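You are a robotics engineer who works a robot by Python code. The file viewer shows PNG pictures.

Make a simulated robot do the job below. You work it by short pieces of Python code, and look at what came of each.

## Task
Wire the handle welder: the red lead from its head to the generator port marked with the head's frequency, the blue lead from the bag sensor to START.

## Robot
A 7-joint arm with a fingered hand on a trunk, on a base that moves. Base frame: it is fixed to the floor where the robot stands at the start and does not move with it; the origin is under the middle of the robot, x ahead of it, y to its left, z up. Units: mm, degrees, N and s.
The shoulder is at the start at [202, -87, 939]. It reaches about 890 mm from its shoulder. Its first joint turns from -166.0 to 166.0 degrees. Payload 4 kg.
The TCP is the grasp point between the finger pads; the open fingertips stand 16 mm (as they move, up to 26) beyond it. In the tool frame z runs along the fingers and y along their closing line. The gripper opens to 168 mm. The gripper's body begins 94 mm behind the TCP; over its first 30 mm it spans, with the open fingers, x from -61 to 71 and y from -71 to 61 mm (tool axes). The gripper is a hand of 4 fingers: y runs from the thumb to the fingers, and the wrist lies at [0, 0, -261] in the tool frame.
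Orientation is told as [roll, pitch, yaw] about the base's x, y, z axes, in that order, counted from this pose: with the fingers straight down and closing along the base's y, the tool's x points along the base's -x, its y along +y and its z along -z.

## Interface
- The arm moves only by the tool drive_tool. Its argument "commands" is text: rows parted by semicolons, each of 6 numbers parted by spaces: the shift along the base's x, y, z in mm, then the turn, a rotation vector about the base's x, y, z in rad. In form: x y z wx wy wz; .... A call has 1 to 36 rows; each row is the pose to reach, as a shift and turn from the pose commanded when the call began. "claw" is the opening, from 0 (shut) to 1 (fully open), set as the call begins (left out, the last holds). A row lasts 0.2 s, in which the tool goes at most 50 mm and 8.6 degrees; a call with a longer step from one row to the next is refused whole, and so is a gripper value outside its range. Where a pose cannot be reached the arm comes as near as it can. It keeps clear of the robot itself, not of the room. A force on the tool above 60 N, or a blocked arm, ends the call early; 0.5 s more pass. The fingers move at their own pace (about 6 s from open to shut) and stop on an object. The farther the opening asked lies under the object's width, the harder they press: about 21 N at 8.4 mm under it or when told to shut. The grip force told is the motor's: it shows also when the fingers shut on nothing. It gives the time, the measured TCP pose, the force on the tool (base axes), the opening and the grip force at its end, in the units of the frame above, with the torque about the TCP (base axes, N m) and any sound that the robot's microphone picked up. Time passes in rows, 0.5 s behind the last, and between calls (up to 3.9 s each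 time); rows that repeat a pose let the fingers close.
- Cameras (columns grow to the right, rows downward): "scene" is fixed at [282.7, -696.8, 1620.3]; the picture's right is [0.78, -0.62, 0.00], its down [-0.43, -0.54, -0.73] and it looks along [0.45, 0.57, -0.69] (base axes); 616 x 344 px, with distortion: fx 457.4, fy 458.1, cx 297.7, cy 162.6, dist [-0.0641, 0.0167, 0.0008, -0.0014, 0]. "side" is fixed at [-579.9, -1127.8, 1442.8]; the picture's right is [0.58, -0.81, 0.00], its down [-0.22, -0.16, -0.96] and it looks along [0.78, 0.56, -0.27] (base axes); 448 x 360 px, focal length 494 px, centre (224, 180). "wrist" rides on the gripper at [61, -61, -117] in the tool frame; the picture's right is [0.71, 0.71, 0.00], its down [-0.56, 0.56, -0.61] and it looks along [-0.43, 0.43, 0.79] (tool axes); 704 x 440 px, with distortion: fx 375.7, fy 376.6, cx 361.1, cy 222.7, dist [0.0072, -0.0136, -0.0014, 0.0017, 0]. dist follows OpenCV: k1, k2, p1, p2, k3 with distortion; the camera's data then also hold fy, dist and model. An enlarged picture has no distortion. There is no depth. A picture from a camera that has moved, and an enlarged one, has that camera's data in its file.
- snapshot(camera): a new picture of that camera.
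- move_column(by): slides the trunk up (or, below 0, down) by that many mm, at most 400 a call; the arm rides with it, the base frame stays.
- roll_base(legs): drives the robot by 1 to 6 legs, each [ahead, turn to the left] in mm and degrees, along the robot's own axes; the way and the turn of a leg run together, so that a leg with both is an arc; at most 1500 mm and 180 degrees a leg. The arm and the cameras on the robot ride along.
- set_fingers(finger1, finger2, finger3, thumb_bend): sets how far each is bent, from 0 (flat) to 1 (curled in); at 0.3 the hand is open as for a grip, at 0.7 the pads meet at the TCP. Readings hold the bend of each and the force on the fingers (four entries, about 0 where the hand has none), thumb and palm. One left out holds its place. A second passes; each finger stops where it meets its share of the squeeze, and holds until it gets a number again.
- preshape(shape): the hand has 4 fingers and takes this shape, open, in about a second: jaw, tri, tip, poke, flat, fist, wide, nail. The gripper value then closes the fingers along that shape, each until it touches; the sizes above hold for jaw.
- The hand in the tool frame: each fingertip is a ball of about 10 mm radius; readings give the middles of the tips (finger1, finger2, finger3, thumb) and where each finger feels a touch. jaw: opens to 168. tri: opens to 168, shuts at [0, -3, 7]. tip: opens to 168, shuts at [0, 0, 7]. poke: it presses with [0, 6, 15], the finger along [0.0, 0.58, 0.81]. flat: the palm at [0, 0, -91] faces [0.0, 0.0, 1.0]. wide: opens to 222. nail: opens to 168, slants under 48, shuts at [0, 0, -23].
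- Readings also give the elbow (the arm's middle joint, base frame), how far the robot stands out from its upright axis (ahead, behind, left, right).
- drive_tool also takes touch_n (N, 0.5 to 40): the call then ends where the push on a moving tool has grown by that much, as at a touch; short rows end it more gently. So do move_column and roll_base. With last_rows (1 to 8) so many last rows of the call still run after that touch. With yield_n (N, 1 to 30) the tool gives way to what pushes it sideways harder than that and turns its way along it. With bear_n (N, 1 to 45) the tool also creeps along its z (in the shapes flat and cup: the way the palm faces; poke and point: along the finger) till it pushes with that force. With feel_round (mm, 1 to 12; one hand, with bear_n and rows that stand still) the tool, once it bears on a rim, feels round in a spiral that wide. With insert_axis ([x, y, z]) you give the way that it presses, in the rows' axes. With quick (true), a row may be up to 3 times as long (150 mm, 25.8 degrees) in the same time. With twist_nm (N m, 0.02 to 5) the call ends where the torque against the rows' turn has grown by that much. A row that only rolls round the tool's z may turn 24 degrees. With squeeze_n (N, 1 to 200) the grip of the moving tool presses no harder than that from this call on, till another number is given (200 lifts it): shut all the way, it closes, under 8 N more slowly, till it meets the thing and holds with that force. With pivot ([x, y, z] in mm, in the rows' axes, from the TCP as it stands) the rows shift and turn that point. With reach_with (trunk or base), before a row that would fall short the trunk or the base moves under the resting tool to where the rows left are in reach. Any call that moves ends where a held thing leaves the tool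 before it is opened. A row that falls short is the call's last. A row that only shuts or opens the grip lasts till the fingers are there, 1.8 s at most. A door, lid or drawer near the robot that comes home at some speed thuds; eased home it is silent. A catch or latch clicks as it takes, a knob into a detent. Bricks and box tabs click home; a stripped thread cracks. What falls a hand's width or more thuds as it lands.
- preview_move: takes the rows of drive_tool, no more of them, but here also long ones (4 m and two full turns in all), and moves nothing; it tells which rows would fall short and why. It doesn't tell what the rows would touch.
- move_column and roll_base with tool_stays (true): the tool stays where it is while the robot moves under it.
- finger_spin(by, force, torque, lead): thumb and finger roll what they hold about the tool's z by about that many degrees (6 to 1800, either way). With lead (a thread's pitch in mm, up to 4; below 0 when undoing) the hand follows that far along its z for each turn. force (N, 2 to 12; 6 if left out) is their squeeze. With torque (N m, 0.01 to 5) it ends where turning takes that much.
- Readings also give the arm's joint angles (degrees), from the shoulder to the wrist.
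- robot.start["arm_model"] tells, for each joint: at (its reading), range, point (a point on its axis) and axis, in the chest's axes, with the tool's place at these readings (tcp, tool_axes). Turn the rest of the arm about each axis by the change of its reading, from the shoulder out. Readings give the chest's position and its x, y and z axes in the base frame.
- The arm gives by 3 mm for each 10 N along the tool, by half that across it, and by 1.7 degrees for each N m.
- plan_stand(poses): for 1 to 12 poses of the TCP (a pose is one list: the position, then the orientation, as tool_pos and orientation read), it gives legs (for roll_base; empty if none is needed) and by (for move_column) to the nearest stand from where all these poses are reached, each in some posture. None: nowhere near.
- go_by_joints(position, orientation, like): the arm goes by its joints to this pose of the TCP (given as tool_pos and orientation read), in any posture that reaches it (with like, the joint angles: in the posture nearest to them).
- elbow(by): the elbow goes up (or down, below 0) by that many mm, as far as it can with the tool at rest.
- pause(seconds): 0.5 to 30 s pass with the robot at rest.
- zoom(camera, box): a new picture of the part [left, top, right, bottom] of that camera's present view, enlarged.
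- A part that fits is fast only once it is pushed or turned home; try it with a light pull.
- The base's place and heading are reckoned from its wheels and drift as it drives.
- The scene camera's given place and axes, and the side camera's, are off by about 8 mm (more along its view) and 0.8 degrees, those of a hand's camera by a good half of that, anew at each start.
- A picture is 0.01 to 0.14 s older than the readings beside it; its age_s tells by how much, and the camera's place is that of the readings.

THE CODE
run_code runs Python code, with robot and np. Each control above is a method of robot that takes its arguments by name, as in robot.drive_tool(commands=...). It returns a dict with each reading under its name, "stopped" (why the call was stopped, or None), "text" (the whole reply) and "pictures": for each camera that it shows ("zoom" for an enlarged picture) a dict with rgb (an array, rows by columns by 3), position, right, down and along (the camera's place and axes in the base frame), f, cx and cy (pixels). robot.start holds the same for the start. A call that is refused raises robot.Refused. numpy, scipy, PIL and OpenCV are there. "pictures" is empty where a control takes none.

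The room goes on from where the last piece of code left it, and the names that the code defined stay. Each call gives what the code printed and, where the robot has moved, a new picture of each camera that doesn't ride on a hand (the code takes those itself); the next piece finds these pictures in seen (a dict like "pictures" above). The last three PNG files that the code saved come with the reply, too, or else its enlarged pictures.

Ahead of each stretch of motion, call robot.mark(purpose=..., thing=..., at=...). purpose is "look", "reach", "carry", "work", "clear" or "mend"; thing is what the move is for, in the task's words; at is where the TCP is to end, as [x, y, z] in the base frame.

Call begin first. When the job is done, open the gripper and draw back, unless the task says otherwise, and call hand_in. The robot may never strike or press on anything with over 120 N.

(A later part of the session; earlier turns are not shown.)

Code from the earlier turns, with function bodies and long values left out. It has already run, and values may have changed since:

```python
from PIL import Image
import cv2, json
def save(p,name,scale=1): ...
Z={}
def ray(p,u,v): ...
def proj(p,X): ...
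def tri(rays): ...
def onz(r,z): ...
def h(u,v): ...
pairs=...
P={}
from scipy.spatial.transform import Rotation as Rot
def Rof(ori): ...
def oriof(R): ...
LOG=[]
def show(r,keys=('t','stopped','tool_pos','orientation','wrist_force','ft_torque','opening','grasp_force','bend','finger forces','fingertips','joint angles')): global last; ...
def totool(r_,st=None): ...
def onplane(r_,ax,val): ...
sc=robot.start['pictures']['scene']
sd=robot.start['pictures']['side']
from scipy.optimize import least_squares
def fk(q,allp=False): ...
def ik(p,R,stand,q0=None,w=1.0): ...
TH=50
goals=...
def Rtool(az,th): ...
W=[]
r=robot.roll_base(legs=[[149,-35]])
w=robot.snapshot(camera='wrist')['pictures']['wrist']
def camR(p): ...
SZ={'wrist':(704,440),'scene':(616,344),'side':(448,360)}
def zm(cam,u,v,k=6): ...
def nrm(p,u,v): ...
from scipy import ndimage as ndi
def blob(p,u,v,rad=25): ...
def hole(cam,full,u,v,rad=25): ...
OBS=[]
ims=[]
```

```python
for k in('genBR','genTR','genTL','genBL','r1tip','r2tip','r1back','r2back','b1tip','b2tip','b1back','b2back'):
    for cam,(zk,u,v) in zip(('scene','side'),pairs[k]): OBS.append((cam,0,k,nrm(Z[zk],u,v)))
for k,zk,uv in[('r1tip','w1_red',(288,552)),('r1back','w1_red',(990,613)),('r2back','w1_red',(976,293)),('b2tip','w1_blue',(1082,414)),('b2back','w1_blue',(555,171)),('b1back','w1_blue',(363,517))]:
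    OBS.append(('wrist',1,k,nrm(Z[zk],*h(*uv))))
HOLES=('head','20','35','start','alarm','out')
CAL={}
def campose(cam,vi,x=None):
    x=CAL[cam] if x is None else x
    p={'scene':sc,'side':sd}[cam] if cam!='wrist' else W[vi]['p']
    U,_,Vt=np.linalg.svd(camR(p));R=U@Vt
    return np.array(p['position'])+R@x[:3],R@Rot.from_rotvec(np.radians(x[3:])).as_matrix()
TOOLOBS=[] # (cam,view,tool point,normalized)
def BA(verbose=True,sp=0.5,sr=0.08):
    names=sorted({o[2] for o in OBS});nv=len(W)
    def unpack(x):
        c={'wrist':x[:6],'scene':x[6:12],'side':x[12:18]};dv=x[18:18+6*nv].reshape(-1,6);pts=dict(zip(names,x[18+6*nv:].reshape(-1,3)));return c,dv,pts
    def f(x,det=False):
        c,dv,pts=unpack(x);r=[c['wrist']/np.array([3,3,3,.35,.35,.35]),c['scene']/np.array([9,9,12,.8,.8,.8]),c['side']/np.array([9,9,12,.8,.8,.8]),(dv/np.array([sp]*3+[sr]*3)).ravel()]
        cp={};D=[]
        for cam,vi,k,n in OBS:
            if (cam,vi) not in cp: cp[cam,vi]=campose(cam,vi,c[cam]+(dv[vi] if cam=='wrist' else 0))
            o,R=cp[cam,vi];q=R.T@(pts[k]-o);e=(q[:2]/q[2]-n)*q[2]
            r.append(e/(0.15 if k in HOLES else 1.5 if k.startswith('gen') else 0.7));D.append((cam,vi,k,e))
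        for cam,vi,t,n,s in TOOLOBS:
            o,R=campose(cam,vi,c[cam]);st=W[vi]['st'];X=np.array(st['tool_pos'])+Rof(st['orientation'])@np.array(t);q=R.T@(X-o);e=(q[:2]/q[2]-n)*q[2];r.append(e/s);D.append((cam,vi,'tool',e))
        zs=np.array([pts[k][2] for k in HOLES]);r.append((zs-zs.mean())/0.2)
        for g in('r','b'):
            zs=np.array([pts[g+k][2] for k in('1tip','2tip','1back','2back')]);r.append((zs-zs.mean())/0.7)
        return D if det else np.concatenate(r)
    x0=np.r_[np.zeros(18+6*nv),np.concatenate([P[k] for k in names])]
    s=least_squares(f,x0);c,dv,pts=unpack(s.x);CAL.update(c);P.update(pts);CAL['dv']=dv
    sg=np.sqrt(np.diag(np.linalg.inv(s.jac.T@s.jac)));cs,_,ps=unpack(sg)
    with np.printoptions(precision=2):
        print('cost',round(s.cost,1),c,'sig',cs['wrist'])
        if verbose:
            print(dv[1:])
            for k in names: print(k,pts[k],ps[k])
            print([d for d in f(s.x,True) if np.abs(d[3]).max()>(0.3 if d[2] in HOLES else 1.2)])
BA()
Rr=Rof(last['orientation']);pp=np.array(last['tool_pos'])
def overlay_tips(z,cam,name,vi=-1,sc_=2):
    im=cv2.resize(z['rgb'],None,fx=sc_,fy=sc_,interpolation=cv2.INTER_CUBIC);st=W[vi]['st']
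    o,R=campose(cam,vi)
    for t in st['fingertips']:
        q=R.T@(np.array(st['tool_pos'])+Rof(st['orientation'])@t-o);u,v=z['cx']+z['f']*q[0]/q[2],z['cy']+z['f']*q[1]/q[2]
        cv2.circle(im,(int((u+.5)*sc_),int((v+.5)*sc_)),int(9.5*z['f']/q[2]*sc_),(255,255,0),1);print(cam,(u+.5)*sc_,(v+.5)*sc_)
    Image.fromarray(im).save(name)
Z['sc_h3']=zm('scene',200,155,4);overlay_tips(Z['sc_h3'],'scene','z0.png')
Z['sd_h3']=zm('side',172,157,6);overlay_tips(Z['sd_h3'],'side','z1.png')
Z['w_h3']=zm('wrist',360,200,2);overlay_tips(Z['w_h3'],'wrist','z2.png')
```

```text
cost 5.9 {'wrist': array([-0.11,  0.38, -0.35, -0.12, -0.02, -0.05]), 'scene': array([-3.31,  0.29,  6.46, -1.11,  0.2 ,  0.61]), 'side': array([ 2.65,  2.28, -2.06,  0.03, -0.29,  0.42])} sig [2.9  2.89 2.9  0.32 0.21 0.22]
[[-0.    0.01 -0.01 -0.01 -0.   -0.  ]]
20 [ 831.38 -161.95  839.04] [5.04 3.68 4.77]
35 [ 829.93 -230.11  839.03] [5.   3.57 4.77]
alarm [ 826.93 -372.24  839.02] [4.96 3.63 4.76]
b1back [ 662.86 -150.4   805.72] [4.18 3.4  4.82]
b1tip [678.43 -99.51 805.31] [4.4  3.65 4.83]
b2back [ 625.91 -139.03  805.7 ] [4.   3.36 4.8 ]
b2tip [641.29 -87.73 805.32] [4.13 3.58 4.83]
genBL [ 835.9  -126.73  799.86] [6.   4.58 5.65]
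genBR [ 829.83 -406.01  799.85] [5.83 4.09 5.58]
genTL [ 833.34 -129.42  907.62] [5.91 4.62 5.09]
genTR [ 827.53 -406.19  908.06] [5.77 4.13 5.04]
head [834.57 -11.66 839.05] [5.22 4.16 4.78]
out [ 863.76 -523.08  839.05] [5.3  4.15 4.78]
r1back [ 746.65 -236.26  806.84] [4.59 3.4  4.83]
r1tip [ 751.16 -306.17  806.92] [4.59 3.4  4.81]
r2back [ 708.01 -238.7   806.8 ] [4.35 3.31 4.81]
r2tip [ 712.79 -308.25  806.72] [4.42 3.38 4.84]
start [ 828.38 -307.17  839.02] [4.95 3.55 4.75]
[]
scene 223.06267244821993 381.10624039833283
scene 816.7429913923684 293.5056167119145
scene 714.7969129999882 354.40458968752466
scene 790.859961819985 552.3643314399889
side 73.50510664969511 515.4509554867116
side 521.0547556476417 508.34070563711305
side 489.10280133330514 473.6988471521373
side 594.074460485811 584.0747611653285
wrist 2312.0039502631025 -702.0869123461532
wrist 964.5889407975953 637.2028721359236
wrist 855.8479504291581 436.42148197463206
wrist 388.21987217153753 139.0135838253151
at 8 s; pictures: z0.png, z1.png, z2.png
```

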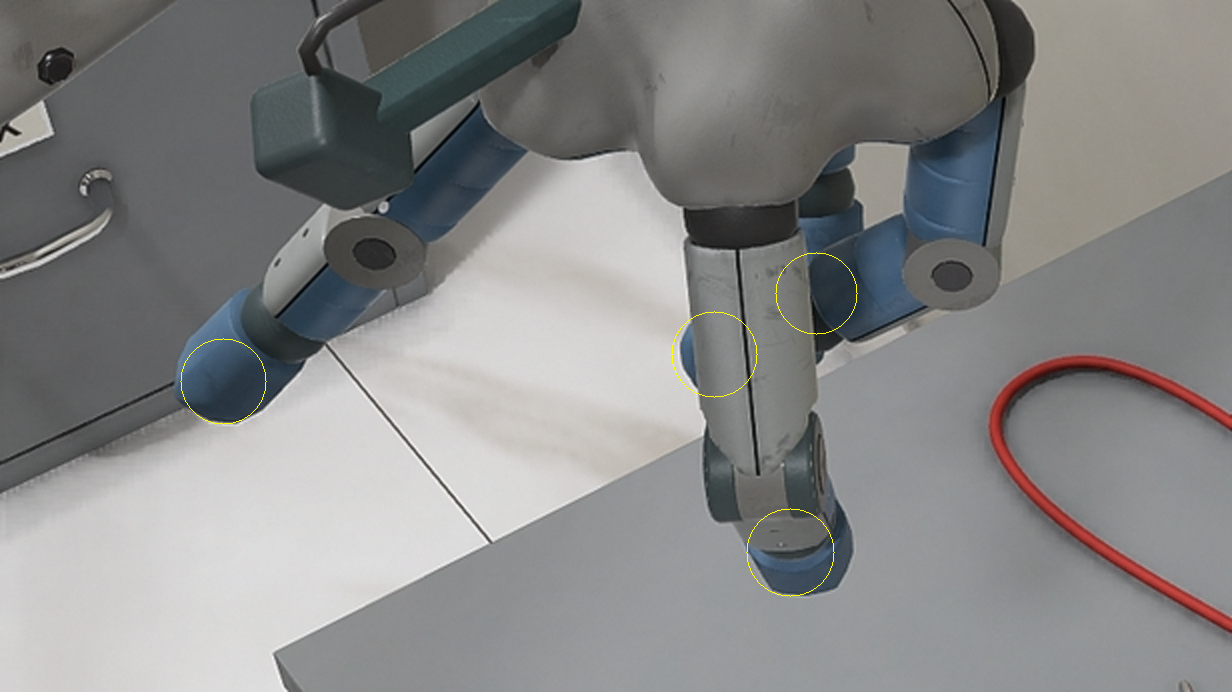

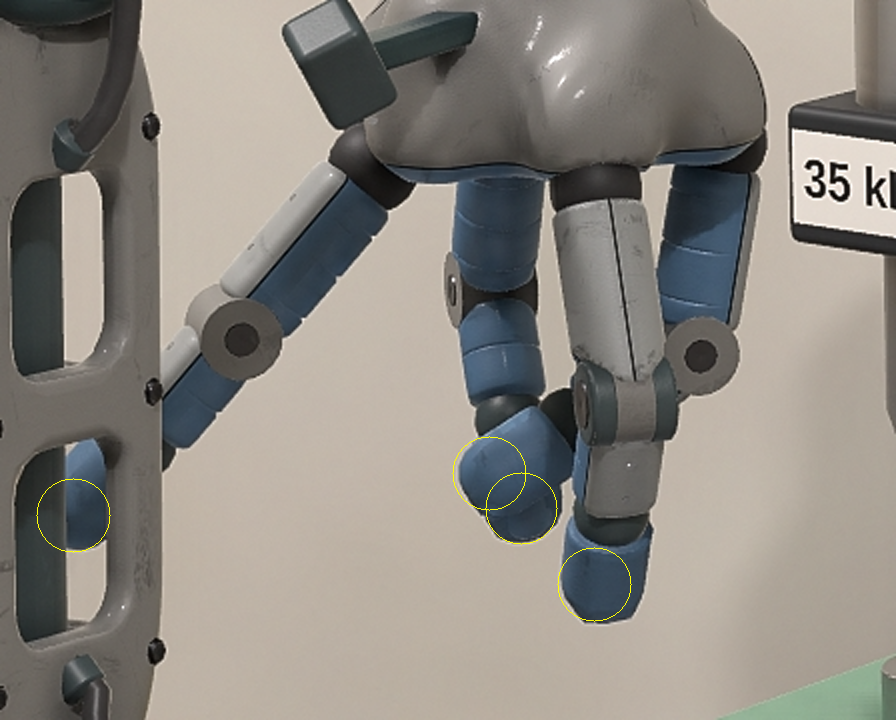

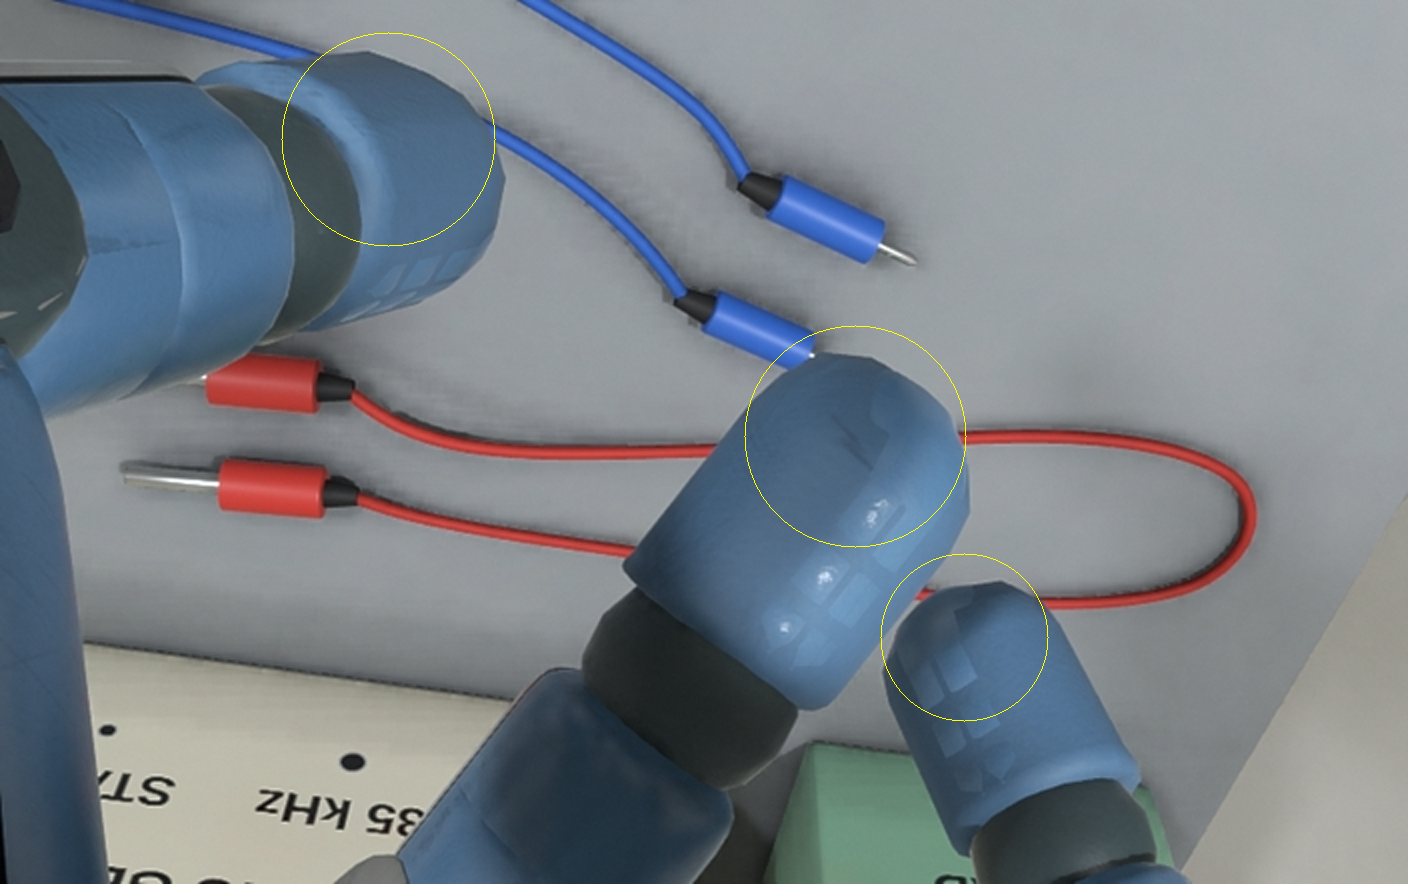

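```python
ft=last['fingertips']
for cam,zk,i,uv,s in[('scene','sc_h3',0,(222,378),1.5),('scene','sc_h3',3,(797,550),1.5),('side','sd_h3',3,(603,584),1.5),('side','sd_h3',1,(522,506),1.5),('wrist','w_h3',3,(395,168),1.0),('wrist','w_h3',1,(970,666),1.0),('wrist','w_h3',2,(853,467),1.5)]:
    TOOLOBS.append((cam,1,ft[i],nrm(Z[zk],*h(*uv)),s))
BA()
def cray(cam,vi,n):
    if cam=='wrist':
        vi=vi%len(W);x=CAL[cam]+(CAL['dv'][vi] if vi<len(CAL['dv']) else 0)
    else: x=None
    o,R=campose(cam,vi,x);d=R@np.r_[n,1];return o,d/np.linalg.norm(d)
zt=P['r1tip'][2]-8
print('table',zt,onz(cray('wrist',1,nrm(w,651,19)),zt),onz(cray('scene',0,nrm(sc,266,343)),zt))
for n,p,q in [('blkTR',(285,83),(357,195)),('blkBR',(285,123),(357,264)),('blkTL',(237,53),(271,187)),('gTR',(272,291),(365,529)),('gTL',(194,230),(210,503)),('anvil',(283,220),(350,466))]:
    print(n,*tri([cray('scene',0,nrm(Z['sc_head'],*p)),cray('side',0,nrm(Z['sd_head'],*h(*q)))]))
def standnow(st=None):
    st=st or last;c=st['chest position'];a=st['chest axes'][0];return (c[0],c[1],np.degrees(np.arctan2(a[1],a[0])),c[2])
def fkw(q,stand=None):
    s=stand or standnow();c=np.array([s[0],s[1],s[3]]);Rb=Rot.from_euler('z',s[2],degrees=True).as_matrix();p,R,pts=fk(q,True);return Rb@p+c,Rb@R,[Rb@x+c for x in pts]
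print(fkw(last['joint angles'])[0],last['tool_pos'])
ax=P['r1tip']-P['r1back'];az=np.degrees(np.arctan2(ax[1],ax[0]));ax/=np.linalg.norm(ax)
G=P['r1tip']-ax*48;pre=G+[0,0,100]-ax*20;print(az,G,pre)
Rg=Rtool(az,TH)
q1,e=ik(pre,Rg,standnow(),[-60,30,50,70,60,30,125]);print(q1,e)
q0=np.array(last['joint angles'])
for s in np.linspace(0,1,11):
    p,R,pts=fkw(q0+s*(q1-q0));print(round(s,1),p,'f1',p+R@[124,0,-13],'cam',p+R@[61,-61,-117],'wr',pts[5],'j5',pts[4])
```

```text
cost 7.7 {'wrist': array([-0.47, -2.33, -0.46, -0.14, -0.05, -0.06]), 'scene': array([-3.67, -0.99,  9.35, -1.28,  0.12,  0.7 ]), 'side': array([ 0.25, -0.21,  3.17, -0.08, -0.25,  0.46])} sig [0.77 0.96 1.45 0.25 0.19 0.2 ]
[[ 0.03  0.08 -0.03 -0.02  0.   -0.  ]]
20 [ 827.37 -162.87  839.64] [2.99 1.55 2.47]
35 [ 826.   -230.61  839.63] [2.99 1.52 2.46]
alarm [ 823.11 -371.96  839.63] [3.09 1.87 2.45]
b1back [ 659.64 -151.31  806.84] [2.07 1.25 2.44]
b1tip [ 675.13 -100.67  806.4 ] [2.29 1.58 2.47]
b2back [ 622.91 -139.98  806.86] [1.86 1.21 2.42]
b2tip [638.17 -89.02 806.47] [1.97 1.42 2.44]
genBL [ 831.68 -127.92  800.69] [4.34 3.06 3.79]
genBR [ 825.86 -405.61  800.67] [4.32 2.65 3.7 ]
genTL [ 829.54 -130.42  907.84] [4.28 3.14 3.25]
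genTR [ 823.96 -405.65  908.32] [4.3  2.7  3.19]
head [830.43 -13.48 839.65] [3.07 1.99 2.48]
out [ 859.78 -522.07  839.64] [3.57 2.64 2.5 ]
r1back [ 743.08 -236.69  807.75] [2.58 1.37 2.52]
r1tip [ 747.61 -306.21  807.82] [2.65 1.5  2.52]
r2back [ 704.66 -239.09  807.74] [2.33 1.28 2.49]
r2tip [ 709.5  -308.22  807.64] [2.5  1.55 2.53]
start [ 824.49 -307.25  839.63] [3.01 1.64 2.44]
[('side', 1, 'tool', array([-1.29, -0.44]))]
table 799.8219738161217 [475.6  87.7 799.8] [ 460.9 -371.5  799.8]
blkTR [ 863.6  -51.3 1094.6] [0.1, 0.1]
blkBR [ 868.8  -47.  1049.7] [0.3, 0.3]
blkTL [ 867.1   18.7 1091.8] [0.1, 0.1]
gTR [827.9 -80.9 893.9] [0.5, 0.5]
gTL [832.5  47.2 888. ] [0.1, 0.1]
anvil [897.5 -17.4 907.5] [0.2, 0.2]
[ 540.4 -162.5 1058.3] [541.1, -161.8, 1056.6]
-86.27102655125408 [ 744.5 -258.3  807.8] [ 743.2 -238.4  907.8]
[-87.7  55.5  47.2  73.5  61.7  30.3 126. ] 0.0022247716797250843
0.0 [ 540.4 -162.5 1058.3] f1 [ 439.4  -90.6 1071.2] cam [ 455.1 -176.9 1175.1] wr [ 540.  -162.8 1319.1] j5 [ 477.4 -203.8 1319.1]
0.1 [ 613.  -149.3 1040.9] f1 [ 550.5  -42.3 1055.1] cam [ 524.6 -131.  1154.9] wr [ 601.6 -158.8 1301.3] j5 [ 533.  -188.5 1305.1]
0.2 [ 681.2 -140.4 1021.7] f1 [ 668.3  -17.5 1038.4] cam [ 603.7  -89.9 1133.8] wr [ 655.9 -150.8 1281. ] j5 [ 583.6 -168.3 1289. ]
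0.3 [ 741.2 -136.8 1001. ] f1 [ 779.3  -19.8 1021.1] cam [ 686.2  -60.3 1111.6] wr [ 701.6 -139.4 1258.7] j5 [ 627.9 -144.3 1270.7]
0.4 [ 789.5 -139.1  979.5] f1 [ 870.7  -47.8 1004.5] cam [ 764.1  -46.8 1088.9] wr [ 737.3 -125.4 1234.7] j5 [ 664.6 -117.4 1250.5]
0.5 [ 823.3 -147.1  958.6] f1 [932.1 -95.4 990.7] cam [ 828.9  -50.5 1067.1] wr [ 762.5 -109.5 1209.4] j5 [ 693.1  -89.  1228.3]
0.6 [ 840.6 -160.2  939.4] f1 [ 957.5 -153.2  982. ] cam [ 873.3  -69.3 1048. ] wr [ 776.7  -92.9 1183.1] j5 [ 712.7  -60.4 1204.3]
0.7 [ 840.4 -177.3  923.5] f1 [ 946.2 -211.1  980.1] cam [ 892.5  -98.3 1033.8] wr [ 779.9  -76.5 1156.3] j5 [ 723.3  -33.  1178.7]
0.8 [ 823.  -197.   912.2] f1 [ 902.1 -259.8  985.3] cam [ 885.  -131.1 1025.9] wr [ 772.7  -61.4 1129.2] j5 [ 725.    -8.3 1151.6]
0.9 [ 789.8 -217.9  906.7] f1 [ 832.8 -292.9  996.5] cam [ 852.9 -161.4 1024.9] wr [ 755.7  -48.6 1102.2] j5 [ 718.1   12.6 1123.1]
1.0 [ 743.2 -238.4  907.8] f1 [ 747.7 -308.  1011.1] cam [ 800.8 -184.1 1029.7] wr [ 730.1  -38.9 1075.3] j5 [ 703.5   28.6 1093.5]
at 8 s; pictures: none, as the robot has not moved
```

```python
CMD={'p':np.array(last['tool_pos'],float),'R':Rof(last['orientation'])}
def rows_of(poses):
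    out=[]
    for p,R in poses:
        rv=Rot.from_matrix(R@CMD['R'].T).as_rotvec();d=np.array(p)-CMD['p']
        out.append(' '.join(['%.2f'%x for x in d]+['%.5f'%x for x in rv]))
    return '; '.join(out)
BOX={'gen':([823,-407,790],[1050,-128,909]),'headbase':([828,-82,790],[1050,52,893]),'block':([862,-52,1045],[1050,20,1160]),'horn':([878,-36,890],[916,2,1050]),'sens':([859,-568,790],[1025,-476,890]),'btn':([915,-540,880],[960,-505,912]),'paper':([590,-760,790],[800,-490,824])}
def hand_pts(p,R):
    L=[([124,0,-13],11),([90,0,-60],12),([47,0,-103],14),([66,-66,-124],22),([0,25,7],10),([0,-25,7],10),([0,52,-43],12),([0,-52,-43],12),([-27,0,-46],12),([-47,0,-103],14),([0,47,-103],14),([0,-47,-103],14),([0,0,-200],50),([0,0,-261],65)]
    return [(p+R@np.array(a,float),r) for a,r in L]
def clear(poses):
    best={}
    for p,R in poses:
        for j,(x,r) in enumerate(hand_pts(np.array(p),R)):
            for k,(a,b) in BOX.items():
                d=np.linalg.norm(np.maximum(0,np.maximum(np.array(a)-x,x-np.array(b))))-r
                if d<best.get(k,(1e9,))[0]: best[k]=(round(d),j)
            d=x[2]-r-zt
            if d<best.get('table',(1e9,))[0]: best['table']=(round(d),j)
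    return best
def steps(poses):
    pp=[(CMD['p'],CMD['R'])]+list(poses)
    return max(np.linalg.norm(np.array(b[0])-a[0]) for a,b in zip(pp,pp[1:])),max(np.degrees(Rot.from_matrix(b[1]@a[1].T).magnitude()) for a,b in zip(pp,pp[1:]))
def ease(n,k=3):
    v=np.minimum(np.minimum(np.arange(1,n+1),np.arange(n,0,-1)),k).astype(float);return np.cumsum(v)/v.sum()
def bez(pts,s):
    pts=[np.array(p,float) for p in pts]
    while len(pts)>1: pts=[a+(b-a)*s for a,b in zip(pts,pts[1:])]
    return pts[0]
pre=G+[0,0,60]-ax*12
path=[(bez([CMD['p'],[570,-200,1040],[640,-245,1000],pre+[-15,0,90],pre],s),Rtool(144.5+(az-144.5)*s,TH*s)) for s in ease(31)]
print(steps(path),clear(path),clear([(G+[0,0,6],Rg)]))
print(robot.preview_move(commands=rows_of(path+[(G+[0,0,30],Rg),(G+[0,0,5],Rg)]))['text'])
```

```text
(np.float64(11.978291627164014), np.float64(8.141966174751111)) {'gen': (18, 7), 'headbase': (87, 11), 'block': (67, 13), 'horn': (83, 13), 'sens': (199, 0), 'btn': (243, 0), 'paper': (217, 0), 'table': (53, 4)} {'gen': (17, 7), 'headbase': (58, 12), 'block': (80, 13), 'horn': (83, 13), 'sens': (175, 0), 'btn': (232, 0), 'paper': (176, 0), 'table': (-1, 4)}
would fall short: row 3, 4, 5, 6, 7, 24, 25, 26, 27, 28, 29, 30, 31, 32, 33 (row 3: joint 5 at its end (1 is at the shoulder); short by 5.0 mm and 6.0 degrees; another posture of the arm reaches the last pose; with reach_with the robot looks for a place from which the rows are in reach)
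fingertips at the last pose, as now bent (base frame): [[749.0, -329.0, 917.0], [704.0, -267.0, 810.0], [744.0, -259.0, 836.0], [786.0, -261.0, 810.0]]
at 8 s; pictures: scene, side
```

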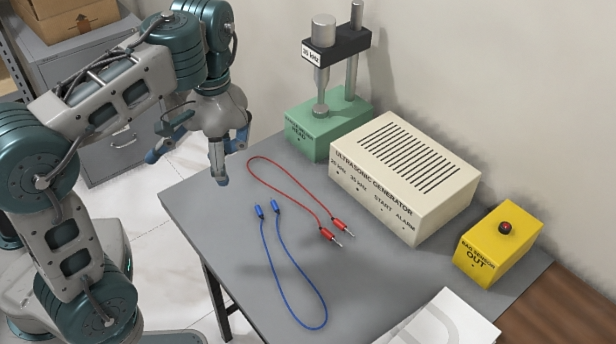

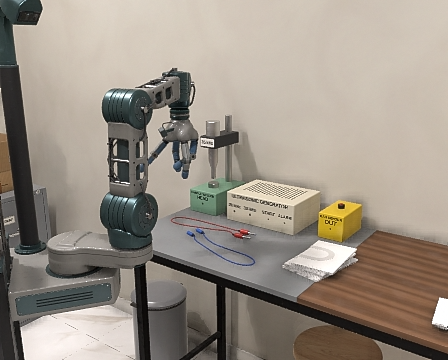

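```python
for tgt in ([620,-260,930],[650,-270,920],[670,-280,920],[650,-250,920],[680,-260,910]):
  for ql in ([-90,60,50,70,60,30,125],):
    q1,e=ik(tgt,Rg,standnow(),ql)
    ps=[fkw(q0+s*(q1-q0))[:2] for s in np.linspace(0,1,41)]
    print(tgt,q1,round(e,1),clear(ps),'maxx',max(p[0][0] for p in ps).round(),'minz',min(p[0][2] for p in ps).round())
```

```text
[620, -260, 930] [-96.1  71.6  24.7 107.1  52.2  20.4 133.4] 0.0 {'gen': (38, 5), 'headbase': (76, 5), 'block': (32, 3), 'horn': (32, 0), 'sens': (219, 0), 'btn': (256, 0), 'paper': (235, 4), 'table': (96, 5)} maxx 773.0 minz 918.0
[650, -270, 920] [-93.3  69.   30.3 100.2  52.5  21.1 132.3] 0.0 {'gen': (19, 5), 'headbase': (69, 7), 'block': (22, 3), 'horn': (29, 0), 'sens': (201, 0), 'btn': (237, 0), 'paper': (222, 4), 'table': (91, 5)} maxx 789.0 minz 911.0
[670, -280, 920] [-91.2  67.4  33.4  94.8  53.   22.3 130.1] 0.0 {'gen': (7, 5), 'headbase': (71, 7), 'block': (18, 3), 'horn': (28, 0), 'sens': (190, 0), 'btn': (223, 0), 'paper': (213, 4), 'table': (93, 5)} maxx 801.0 minz 914.0
[650, -250, 920] [-95.5  68.4  30.6 100.1  54.2  22.5 133.6] 0.0 {'gen': (21, 5), 'headbase': (61, 7), 'block': (15, 3), 'horn': (21, 0), 'sens': (216, 0), 'btn': (253, 0), 'paper': (240, 4), 'table': (90, 5)} maxx 787.0 minz 911.0
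[680, -260, 910] [-93.5  66.8  36.8  91.6  54.7  23.6 131.4] 0.0 {'gen': (0, 5), 'headbase': (55, 7), 'block': (4, 3), 'horn': (19, 0), 'sens': (199, 0), 'btn': (233, 0), 'paper': (227, 4), 'table': (85, 5)} maxx 807.0 minz 905.0
at 8 s; pictures: none, as the robot has not moved
```

```python
for tgt in ([600,-300,960],[620,-320,960],[640,-300,970],[580,-270,970]):
  for a_,t_ in ((-86,50),(-60,45),(-45,40),(-30,40)):
    q1,e=ik(tgt,Rtool(a_,t_),standnow(),[-90,70,30,100,50,20,125])
    ps=[fkw(q0+s*(q1-q0))[:2] for s in np.linspace(0,1,41)];c=clear(ps)
    print(tgt,a_,t_,q1,round(e,1),[c[k] for k in('gen','block','horn')],'maxx',max(p[0][0] for p in ps).round(),'minz',min(p[0][2] for p in ps).round())
```

```text
[600, -300, 960] -86 50 [-90.7  73.2  17.2 110.6  48.9  19.4 127. ] 0.0 [(54, 5), (43, 0), (53, 0)] maxx 765.0 minz 945.0
[600, -300, 960] -60 45 [-89.5  91.1   2.2 123.3  16.4  11.4 103.4] 0.0 [(77, 5), (44, 0), (65, 0)] maxx 756.0 minz 959.0
[600, -300, 960] -45 40 [-80.7  97.4  -2.8 125.1  -4.9  17.8  86. ] 0.0 [(98, 4), (74, 0), (96, 0)] maxx 733.0 minz 960.0
[600, -300, 960] -30 40 [-72.7 103.7  -3.6 126.8 -24.1  21.   69.6] 0.0 [(109, 4), (105, 0), (127, 0)] maxx 712.0 minz 960.0
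[620, -320, 960] -86 50 [-86.2  70.2  19.8 106.5  48.3  19.7 125.3] 0.0 [(45, 5), (43, 0), (57, 0)] maxx 774.0 minz 947.0
[620, -320, 960] -60 45 [-83.8  86.1   4.5 120.5  15.9  11.8 102.8] 0.0 [(71, 5), (49, 0), (70, 0)] maxx 762.0 minz 960.0
[620, -320, 960] -45 40 [-75.2  91.4  -0.2 122.3  -4.5  18.   86.3] 0.0 [(93, 4), (77, 0), (100, 0)] maxx 739.0 minz 960.0
[620, -320, 960] -30 40 [-67.6  96.8  -1.1 124.  -23.   20.9  70.7] 0.0 [(104, 4), (105, 0), (128, 0)] maxx 720.0 minz 960.0
[640, -300, 970] -86 50 [-86.7  66.3  21.6 101.9  52.2  23.5 124.6] 0.0 [(43, 5), (35, 0), (48, 0)] maxx 781.0 minz 955.0
[640, -300, 970] -60 45 [-84.3  80.5   4.7 118.2  20.3  14.8 105.5] 0.0 [(70, 5), (39, 0), (60, 0)] maxx 767.0 minz 968.0
[640, -300, 970] -45 40 [-76.7  86.4  -0.6 120.5  -0.1  20.1  89.9] 0.0 [(93, 4), (63, 0), (86, 0)] maxx 746.0 minz 970.0
[640, -300, 970] -30 40 [-70.   92.7  -2.  122.6 -19.1  21.8  75. ] 0.0 [(102, 4), (88, 0), (111, 0)] maxx 729.0 minz 970.0
[580, -270, 970] -86 50 [-96.1  74.9  13.6 113.7  51.4  21.4 128.2] 0.0 [(66, 5), (39, 0), (47, 0)] maxx 755.0 minz 950.0
[580, -270, 970] -60 45 [-96.2  94.5  -1.8 125.7  18.8  13.5 104.7] 0.0 [(89, 4), (36, 0), (58, 0)] maxx 748.0 minz 968.0
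[580, -270, 970] -45 40 [-87.2 102.4  -7.4 127.8  -3.8  19.7  87. ] 0.0 [(108, 4), (68, 0), (91, 0)] maxx 724.0 minz 970.0
[580, -270, 970] -30 40 [-79.  110.3  -8.4 129.6 -24.7  22.9  70.3] 0.0 [(121, 4), (102, 0), (124, 0)] maxx 703.0 minz 970.0
at 8 s; pictures: none, as the robot has not moved
```

```python
def fl(x): return [float(v) for v in x]
def snap(tag,name='z1.png',k=2):
    global w
    w=robot.snapshot(camera='wrist')['pictures']['wrist'];W.append(dict(p=w,st=last,tag=tag,cmd=(CMD['p'].copy(),CMD['R'].copy())))
    if name: save(w,name,k)
    R=Rof(last['orientation']);print('view',len(W)-1,'cam in tool',R.T@(w['position']-np.array(last['tool_pos'])),'in cmd',CMD['R'].T@(w['position']-CMD['p']))
tgt=np.array([640,-300,960.]);Rm=Rtool(-40,42)
robot.mark(purpose='reach',thing='red lead plug',at=fl(G+[0,5,7]))
r=robot.go_by_joints(position=fl(tgt),orientation=fl(oriof(Rm)),like=[-78,88,0,120,-5,18,85]);show(r)
CMD={'p':tgt,'R':Rm}
snap('mid')
```

```text
t: 12.7
tool_pos: [639.7, -301.1, 959.8]
orientation: [0.0, 42.0, 140.0]
wrist_force: [0.6, 0.7, -0.2]
ft_torque: [0.01, 0.0, 0.0]
opening: 116.6
grasp_force: 0.0
shape: fingers
bend: [0.05, 0.55, 1.0, 0.55]
finger forces: [0.1, 0.1, 0.0, 0.1, 0.0, 0.1]
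fingertips: [[123.7, 0.4, -12.7], [-0.4, 40.9, 6.6], [23.4, -0.2, -51.5], [1.0, -41.4, 6.3]]
joint angles: [-69.5, 83.9, -4.4, 128.3, -6.8, 14.4, 84.4]
elbow: [333.5, 4.1, 1284.7]
trunk travel left (down, up): [-503.0, 87.0]
robot x, y, heading: [140.0, -42.7, -35.1]
stands out: [653.0, 263.0, 267.0, 267.0]
chest position: [136.4, -43.8, 1019.1]
chest axes: [[0.8141, -0.5807, 0.0], [0.5807, 0.8141, -0.0001], [0.0001, 0.0001, 1.0]]
view 2 cam in tool [  61.2  -62.3 -117.4] in cmd [  61.4  -61.3 -116.9]
at 13 s; pictures: scene, side, z1.png
```

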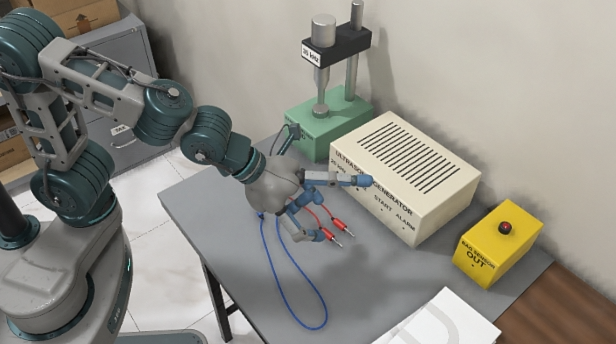

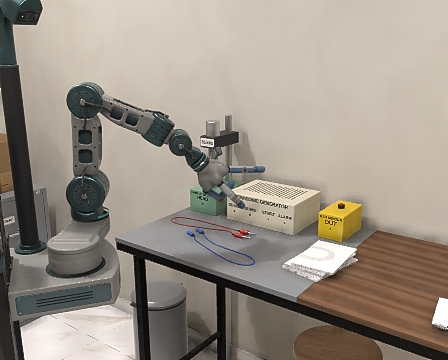

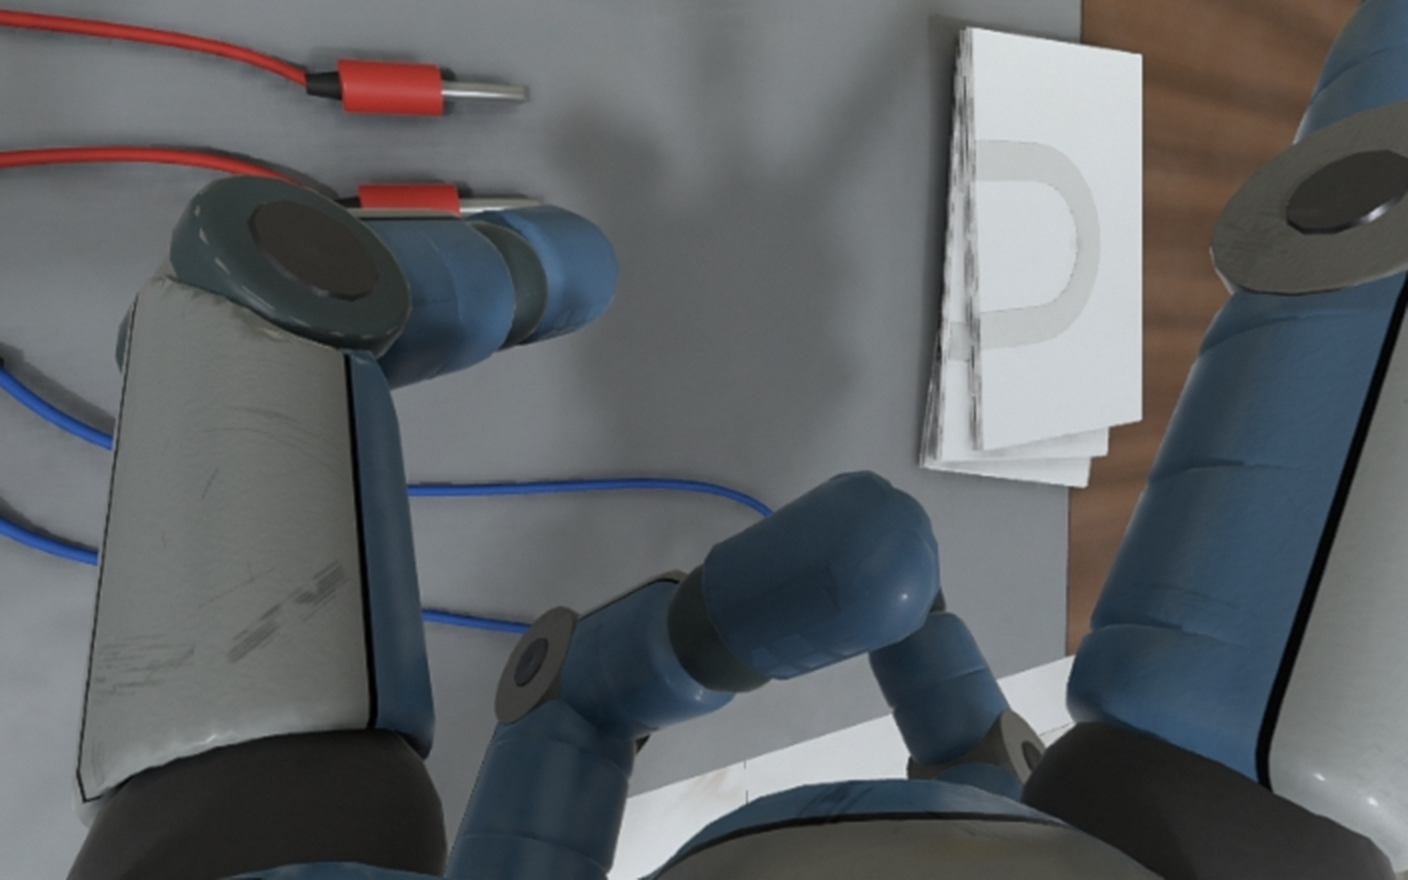

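```python
Z['w2_red']=zm('wrist',208,45,5);save(Z['w2_red'],'z0.png',2)
Z['sc_h4']=zm('scene',315,205,4);overlay_tips(Z['sc_h4'],'scene','z1.png')
Z['sd_h4']=zm('side',232,185,6);overlay_tips(Z['sd_h4'],'side','z2.png')
for yo in(-10,-12): print(onplane(totool(cray('wrist',2,nrm(w,*h(531,660)))),1,yo))
X,e=tri([cray('scene',0,nrm(Z['sc_h3'],*h(952,275))),cray('side',0,nrm(Z['sd_h3'],*h(702,356))),cray('wrist',1,nrm(W[1]['p'],*h(531,660)))]);st=W[1]['st'];print(Rof(st['orientation']).T@(X-st['tool_pos']),e)
```

```text
scene 1037.9526001092672 159.15511753026763
scene 652.5738542727574 590.657015331635
scene 558.8802903060935 274.2421752557899
scene 649.309358406644 304.8485975863148
side 816.7525670998091 172.33601299127358
side 567.2797749189497 603.6286223747654
side 443.2059550180139 343.65431835147996
side 483.06718423584255 503.727239561755
[-39.4 -10.  -36.2]
[-35.7 -12.  -39.2]
[-36.   -9.8 -41.6] [0.1, 0.1, 0.1]
at 13 s; pictures: z0.png, z1.png, z2.png
```

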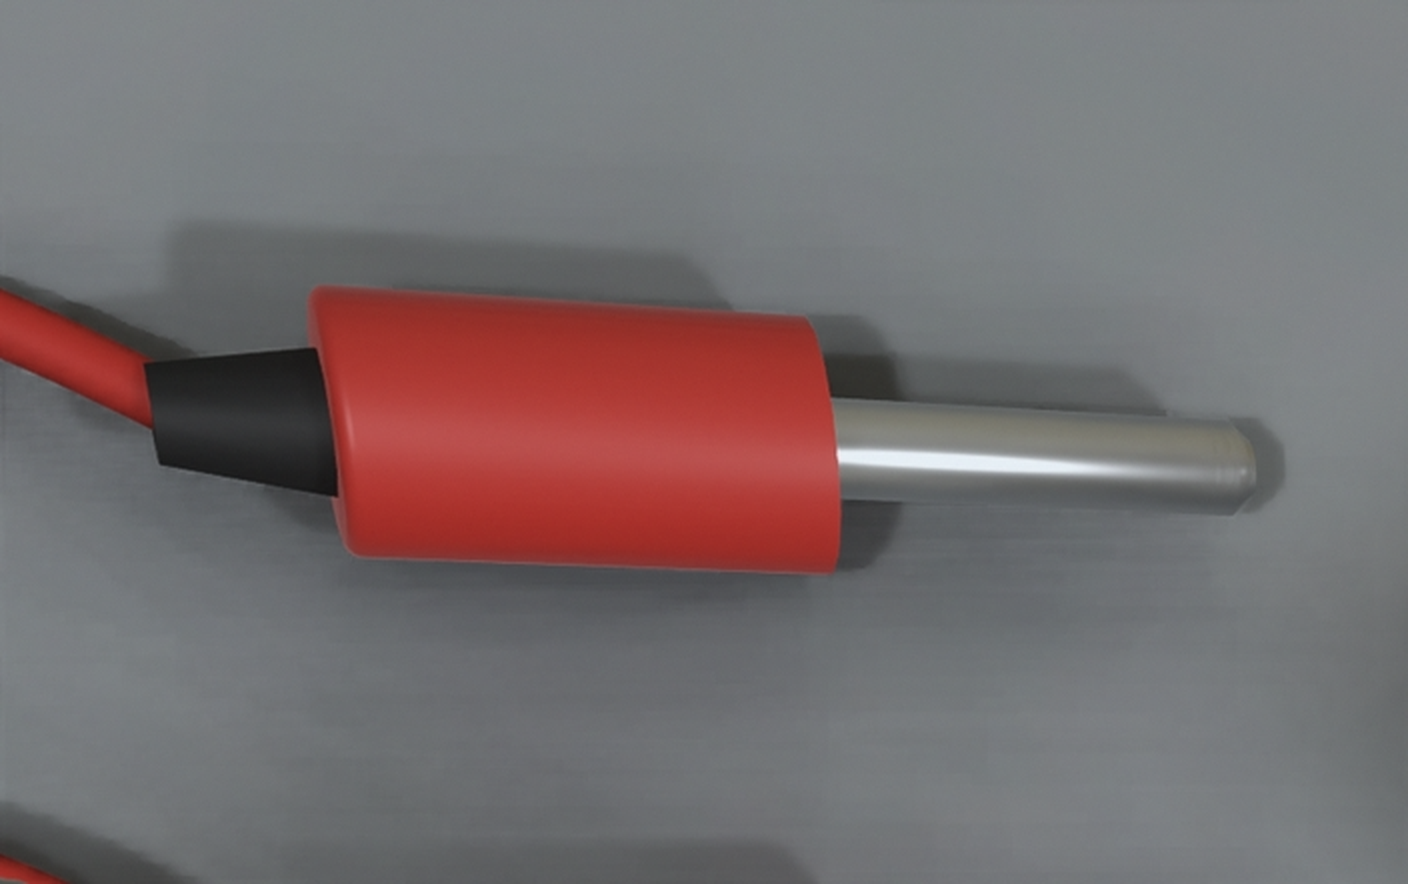

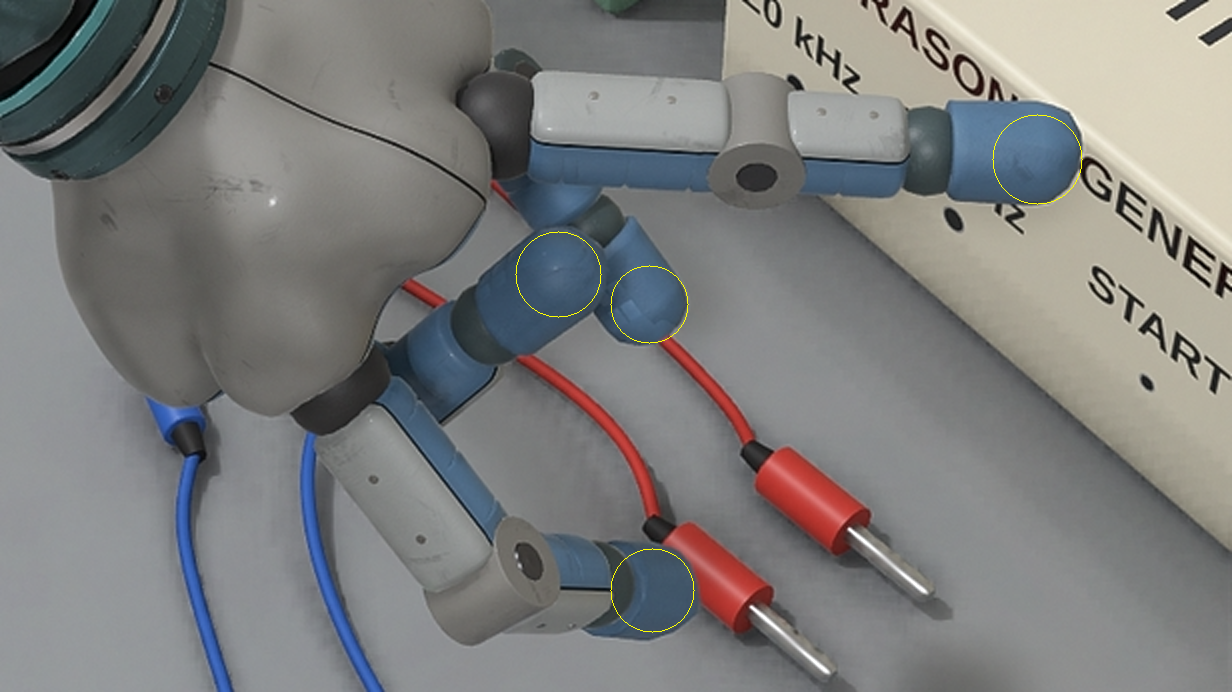

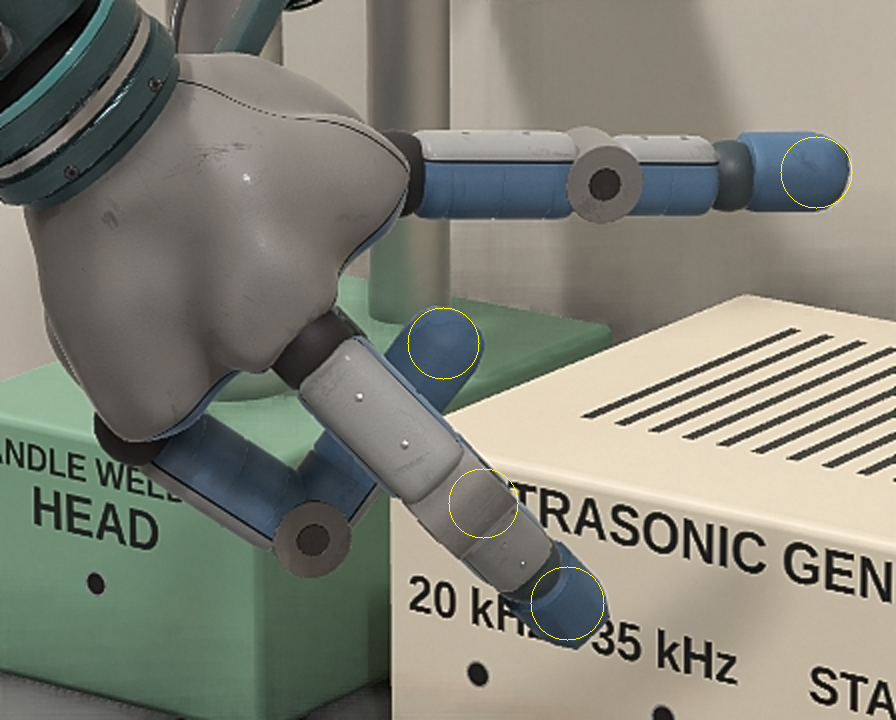

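```python
TH=42
mr=np.array([1,1,0])/2**.5;ma=np.array([-.4345,.4345,.789]);ma/=np.linalg.norm(ma);MR=np.column_stack([mr,np.cross(ma,mr),ma]);MP=np.array([61.2,-61.2,-117.])
def toolpose(vi=-1):
    p=W[vi]['p'];U,_,Vt=np.linalg.svd(camR(p));R=U@Vt@MR.T;return np.array(p['position'])-R@MP,R
def fixst(vi):
    p,R=toolpose(vi);s=dict(W[vi]['st']);s['raw_pos']=s.get('raw_pos',s['tool_pos']);s['tool_pos']=p;s['orientation']=oriof(R);W[vi]['st']=s
for i in range(len(W)): fixst(i);print(i,np.round(W[i]['st']['tool_pos'],2).tolist(),np.round(W[i]['st']['orientation'],2).tolist(),W[i]['st']['raw_pos'],fkw(W[i]['st']['joint angles'],standnow(W[i]['st']))[0])
def snap(tag,name='z1.png',k=2):
    global w
    w=robot.snapshot(camera='wrist')['pictures']['wrist'];W.append(dict(p=w,st=last,tag=tag,cmd=(CMD['p'].copy(),CMD['R'].copy())));fixst(-1)
    if name: save(w,name,k)
    p,R=toolpose();print('view',len(W)-1,'tool',p,'minus cmd',p-CMD['p'],np.round(np.degrees(Rot.from_matrix(R@CMD['R'].T).as_rotvec()),2).tolist())
OBS+= [('wrist',2,'r1tip',nrm(Z['w2_red'],*h(1255,468))),('wrist',2,'r1back',nrm(Z['w2_red'],*h(152,414)))]
ft=last['fingertips']
for cam,zk,i,uv,s in[('scene','sc_h4',0,(1036,153),1.),('scene','sc_h4',1,(652,589),1.),('scene','sc_h4',2,(556,276),1.),('side','sd_h4',0,(814,172),1.),('side','sd_h4',1,(568,608),1.),('side','sd_h4',2,(445,345),1.)]:
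    TOOLOBS.append((cam,2,ft[i],nrm(Z[zk],*h(*uv)),s))
BA()
zt=P['r1tip'][2]-8
def hand_pts(p,R):
    L=[([124,0,-13],11),([86,0,-58],12),([47,0,-103],14),([66,-66,-124],22),([0,25,7],10),([0,-25,7],10),([0,55,-43],12),([0,-55,-43],12),([-36,0,-41.6],11),([-47,0,-103],14),([0,47,-103],14),([0,-47,-103],14),([0,0,-200],50),([0,0,-261],65),([105,0,-35],11)]
    return [(p+R@np.array(a,float),r) for a,r in L]
ax=P['r1tip']-P['r1back'];ax[2]=0;az=np.degrees(np.arctan2(ax[1],ax[0]));ax/=np.linalg.norm(ax)
Rg=Rtool(az,TH);PIN=np.array([0,0,6.7])
G=P['r1tip']-ax*47+[0,0,2.5]-Rg@PIN;pre=G+[0,0,28];print(az,G)
path=[(bez([CMD['p'],[700,-270,940],pre+[0,0,45],pre],s),Rtool(-40+(az+40)*min(1,s*1.15),TH)) for s in ease(11)]
print(steps(path),clear(path),clear([(G,Rg)]))
print(robot.preview_move(commands=rows_of(path+[(G,Rg)]))['text'])
```

```text
0 [397.54, 140.03, 1057.98] [-0.03, -0.01, -0.01] [397.2, 137.5, 1056.8] [ 398.9  137.4 1058.7]
1 [543.09, -161.31, 1058.6] [-0.03, 0.06, -35.37] [541.1, -161.8, 1056.6] [ 540.4 -162.5 1058.3]
2 [640.08, -300.04, 960.1] [-0.01, 42.01, 139.87] [639.7, -301.1, 959.8] [ 639.4 -301.1  960.2]
cost 11.8 {'wrist': array([-0.16,  0.65, -0.56, -0.05, -0.18,  0.14]), 'scene': array([-5.79, -1.02, 11.7 , -1.21,  0.3 ,  0.88]), 'side': array([-6.58, -0.82,  8.86, -0.05,  0.  ,  0.53])} sig [0.73 0.9  1.19 0.18 0.16 0.16]
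[[ 0.08 -0.06 -0.05  0.01  0.    0.03]
 [-0.14  0.17  0.03 -0.02 -0.01 -0.02]]
20 [ 827.75 -163.72  841.74] [1.16 0.88 1.22]
35 [ 826.01 -231.27  841.74] [1.08 0.78 1.21]
alarm [ 822.4  -372.13  841.72] [1.07 0.79 1.2 ]
b1back [ 660.68 -151.43  808.99] [1.01 0.82 1.18]
b1tip [ 676.39 -101.    808.55] [1.32 1.17 1.24]
b2back [ 624.12 -139.97  808.99] [0.95 0.83 1.17]
b2tip [639.61 -89.2  808.6 ] [1.09 0.97 1.2 ]
genBL [ 832.26 -128.87  802.92] [3.3  2.75 2.97]
genBR [ 825.01 -405.64  802.89] [3.1  1.91 2.86]
genTL [ 830.02 -131.45  909.72] [3.38 2.85 2.7 ]
genTR [ 822.99 -405.79  910.18] [3.24 1.97 2.63]
head [831.59 -14.78 841.75] [1.44 1.18 1.23]
out [ 858.2  -521.86  841.72] [1.35 1.07 1.23]
r1back [ 743.53 -236.94  809.92] [0.9  0.67 1.2 ]
r1tip [ 747.49 -306.36  810.08] [0.87 0.65 1.17]
r2back [ 705.06 -239.18  809.95] [0.95 0.71 1.19]
r2tip [ 709.53 -308.09  809.84] [1.14 0.89 1.25]
start [ 824.11 -307.65  841.73] [1.02 0.75 1.19]
[('scene', 1, 'tool', array([ 0.36, -1.23])), ('side', 1, 'tool', array([-0.64, -1.3 ]))]
-86.73786707123934 [ 744.6 -255.   817.6]
(np.float64(22.047030753047075), np.float64(5.972060792436144)) {'gen': (13, 7), 'headbase': (92, 12), 'block': (66, 13), 'horn': (85, 13), 'sens': (172, 0), 'btn': (226, 0), 'paper': (179, 0), 'table': (28, 4)} {'gen': (13, 7), 'headbase': (73, 12), 'block': (70, 13), 'horn': (85, 13), 'sens': (166, 0), 'btn': (224, 0), 'paper': (163, 0), 'table': (0, 4)}
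every row is in reach
fingertips at the last pose, as now bent (base frame): [[749.0, -339.0, 909.0], [704.0, -262.0, 812.0], [744.0, -238.0, 872.0], [786.0, -257.0, 813.0]]
at 13 s; pictures: scene, side
```

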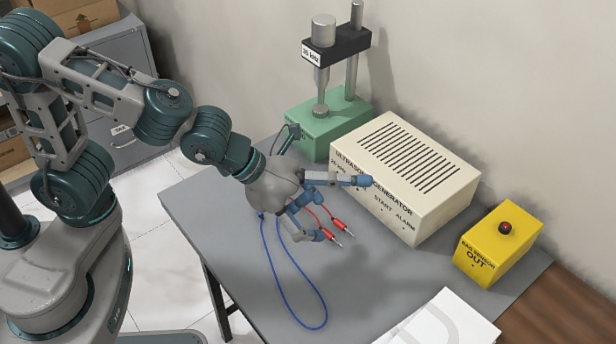

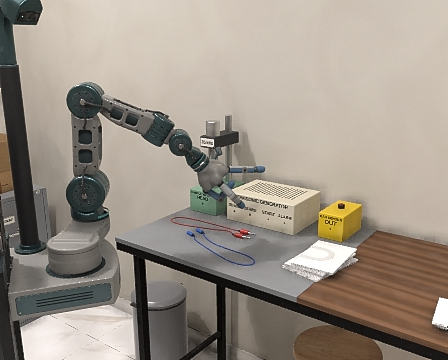

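```python
def brief(r):
    global last
    last=r;LOG.append(r)
    skip=('elbow','trunk','robot x','stands','chest','shape')
    print('\n'.join(l for l in r['text'].split('\n') if not l.startswith(skip)))
def go(poses,**kw):
    r=robot.drive_tool(commands=rows_of(poses),**kw);brief(r)
    if r['stopped']: CMD['p']=np.array(r['tool_pos'],float);CMD['R']=Rof(r['orientation']);print('STOPPED',r['stopped'])
    else: CMD['p']=np.array(poses[-1][0],float);CMD['R']=poses[-1][1]
    return r
robot.mark(purpose='reach',thing='red lead plug',at=fl(G))
r=robot.set_fingers(finger2=0.645,thumb_bend=0.64)
go(path);snap('pre R1')
Z['sc_h5']=zm('scene',*proj(sc,[774,-245,815]),5);overlay_tips(Z['sc_h5'],'scene','z2.png')
```

```text
t: 16.5
tool_pos: [743.0, -254.8, 846.2]
orientation: [0.1, 41.9, 93.0]
wrist_force: [-0.3, 0.2, 0.5]
ft_torque: [0.0, -0.02, 0.0]
opening: 112.2
grasp_force: 0.0
bend: [0.05, 0.64, 1.0, 0.64]
finger forces: [0.0, 0.1, 0.1, 0.0, 0.0, 0.0]
fingertips: [[123.7, 0.4, -12.7], [0.3, 21.9, 7.0], [23.4, -0.2, -51.5], [0.5, -22.0, 7.2]]
joint angles: [-73.7, 44.7, 43.5, 87.6, 49.0, 29.3, 137.8]
joints allow a turn about the tool's z of: [50.0, -320.0]
view 3 tool [ 744.6 -253.4  846.7] minus cmd [0.1 1.5 1.1] [0.15, 0.04, -0.08]
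scene 907.9867140024302 195.31067716431983
scene 512.3006903107175 333.6652380606809
scene 524.3513280587835 40.88229908995197
scene 653.7578553081755 226.19468367383314
at 17 s; pictures: scene, side, z1.png, z2.png
```

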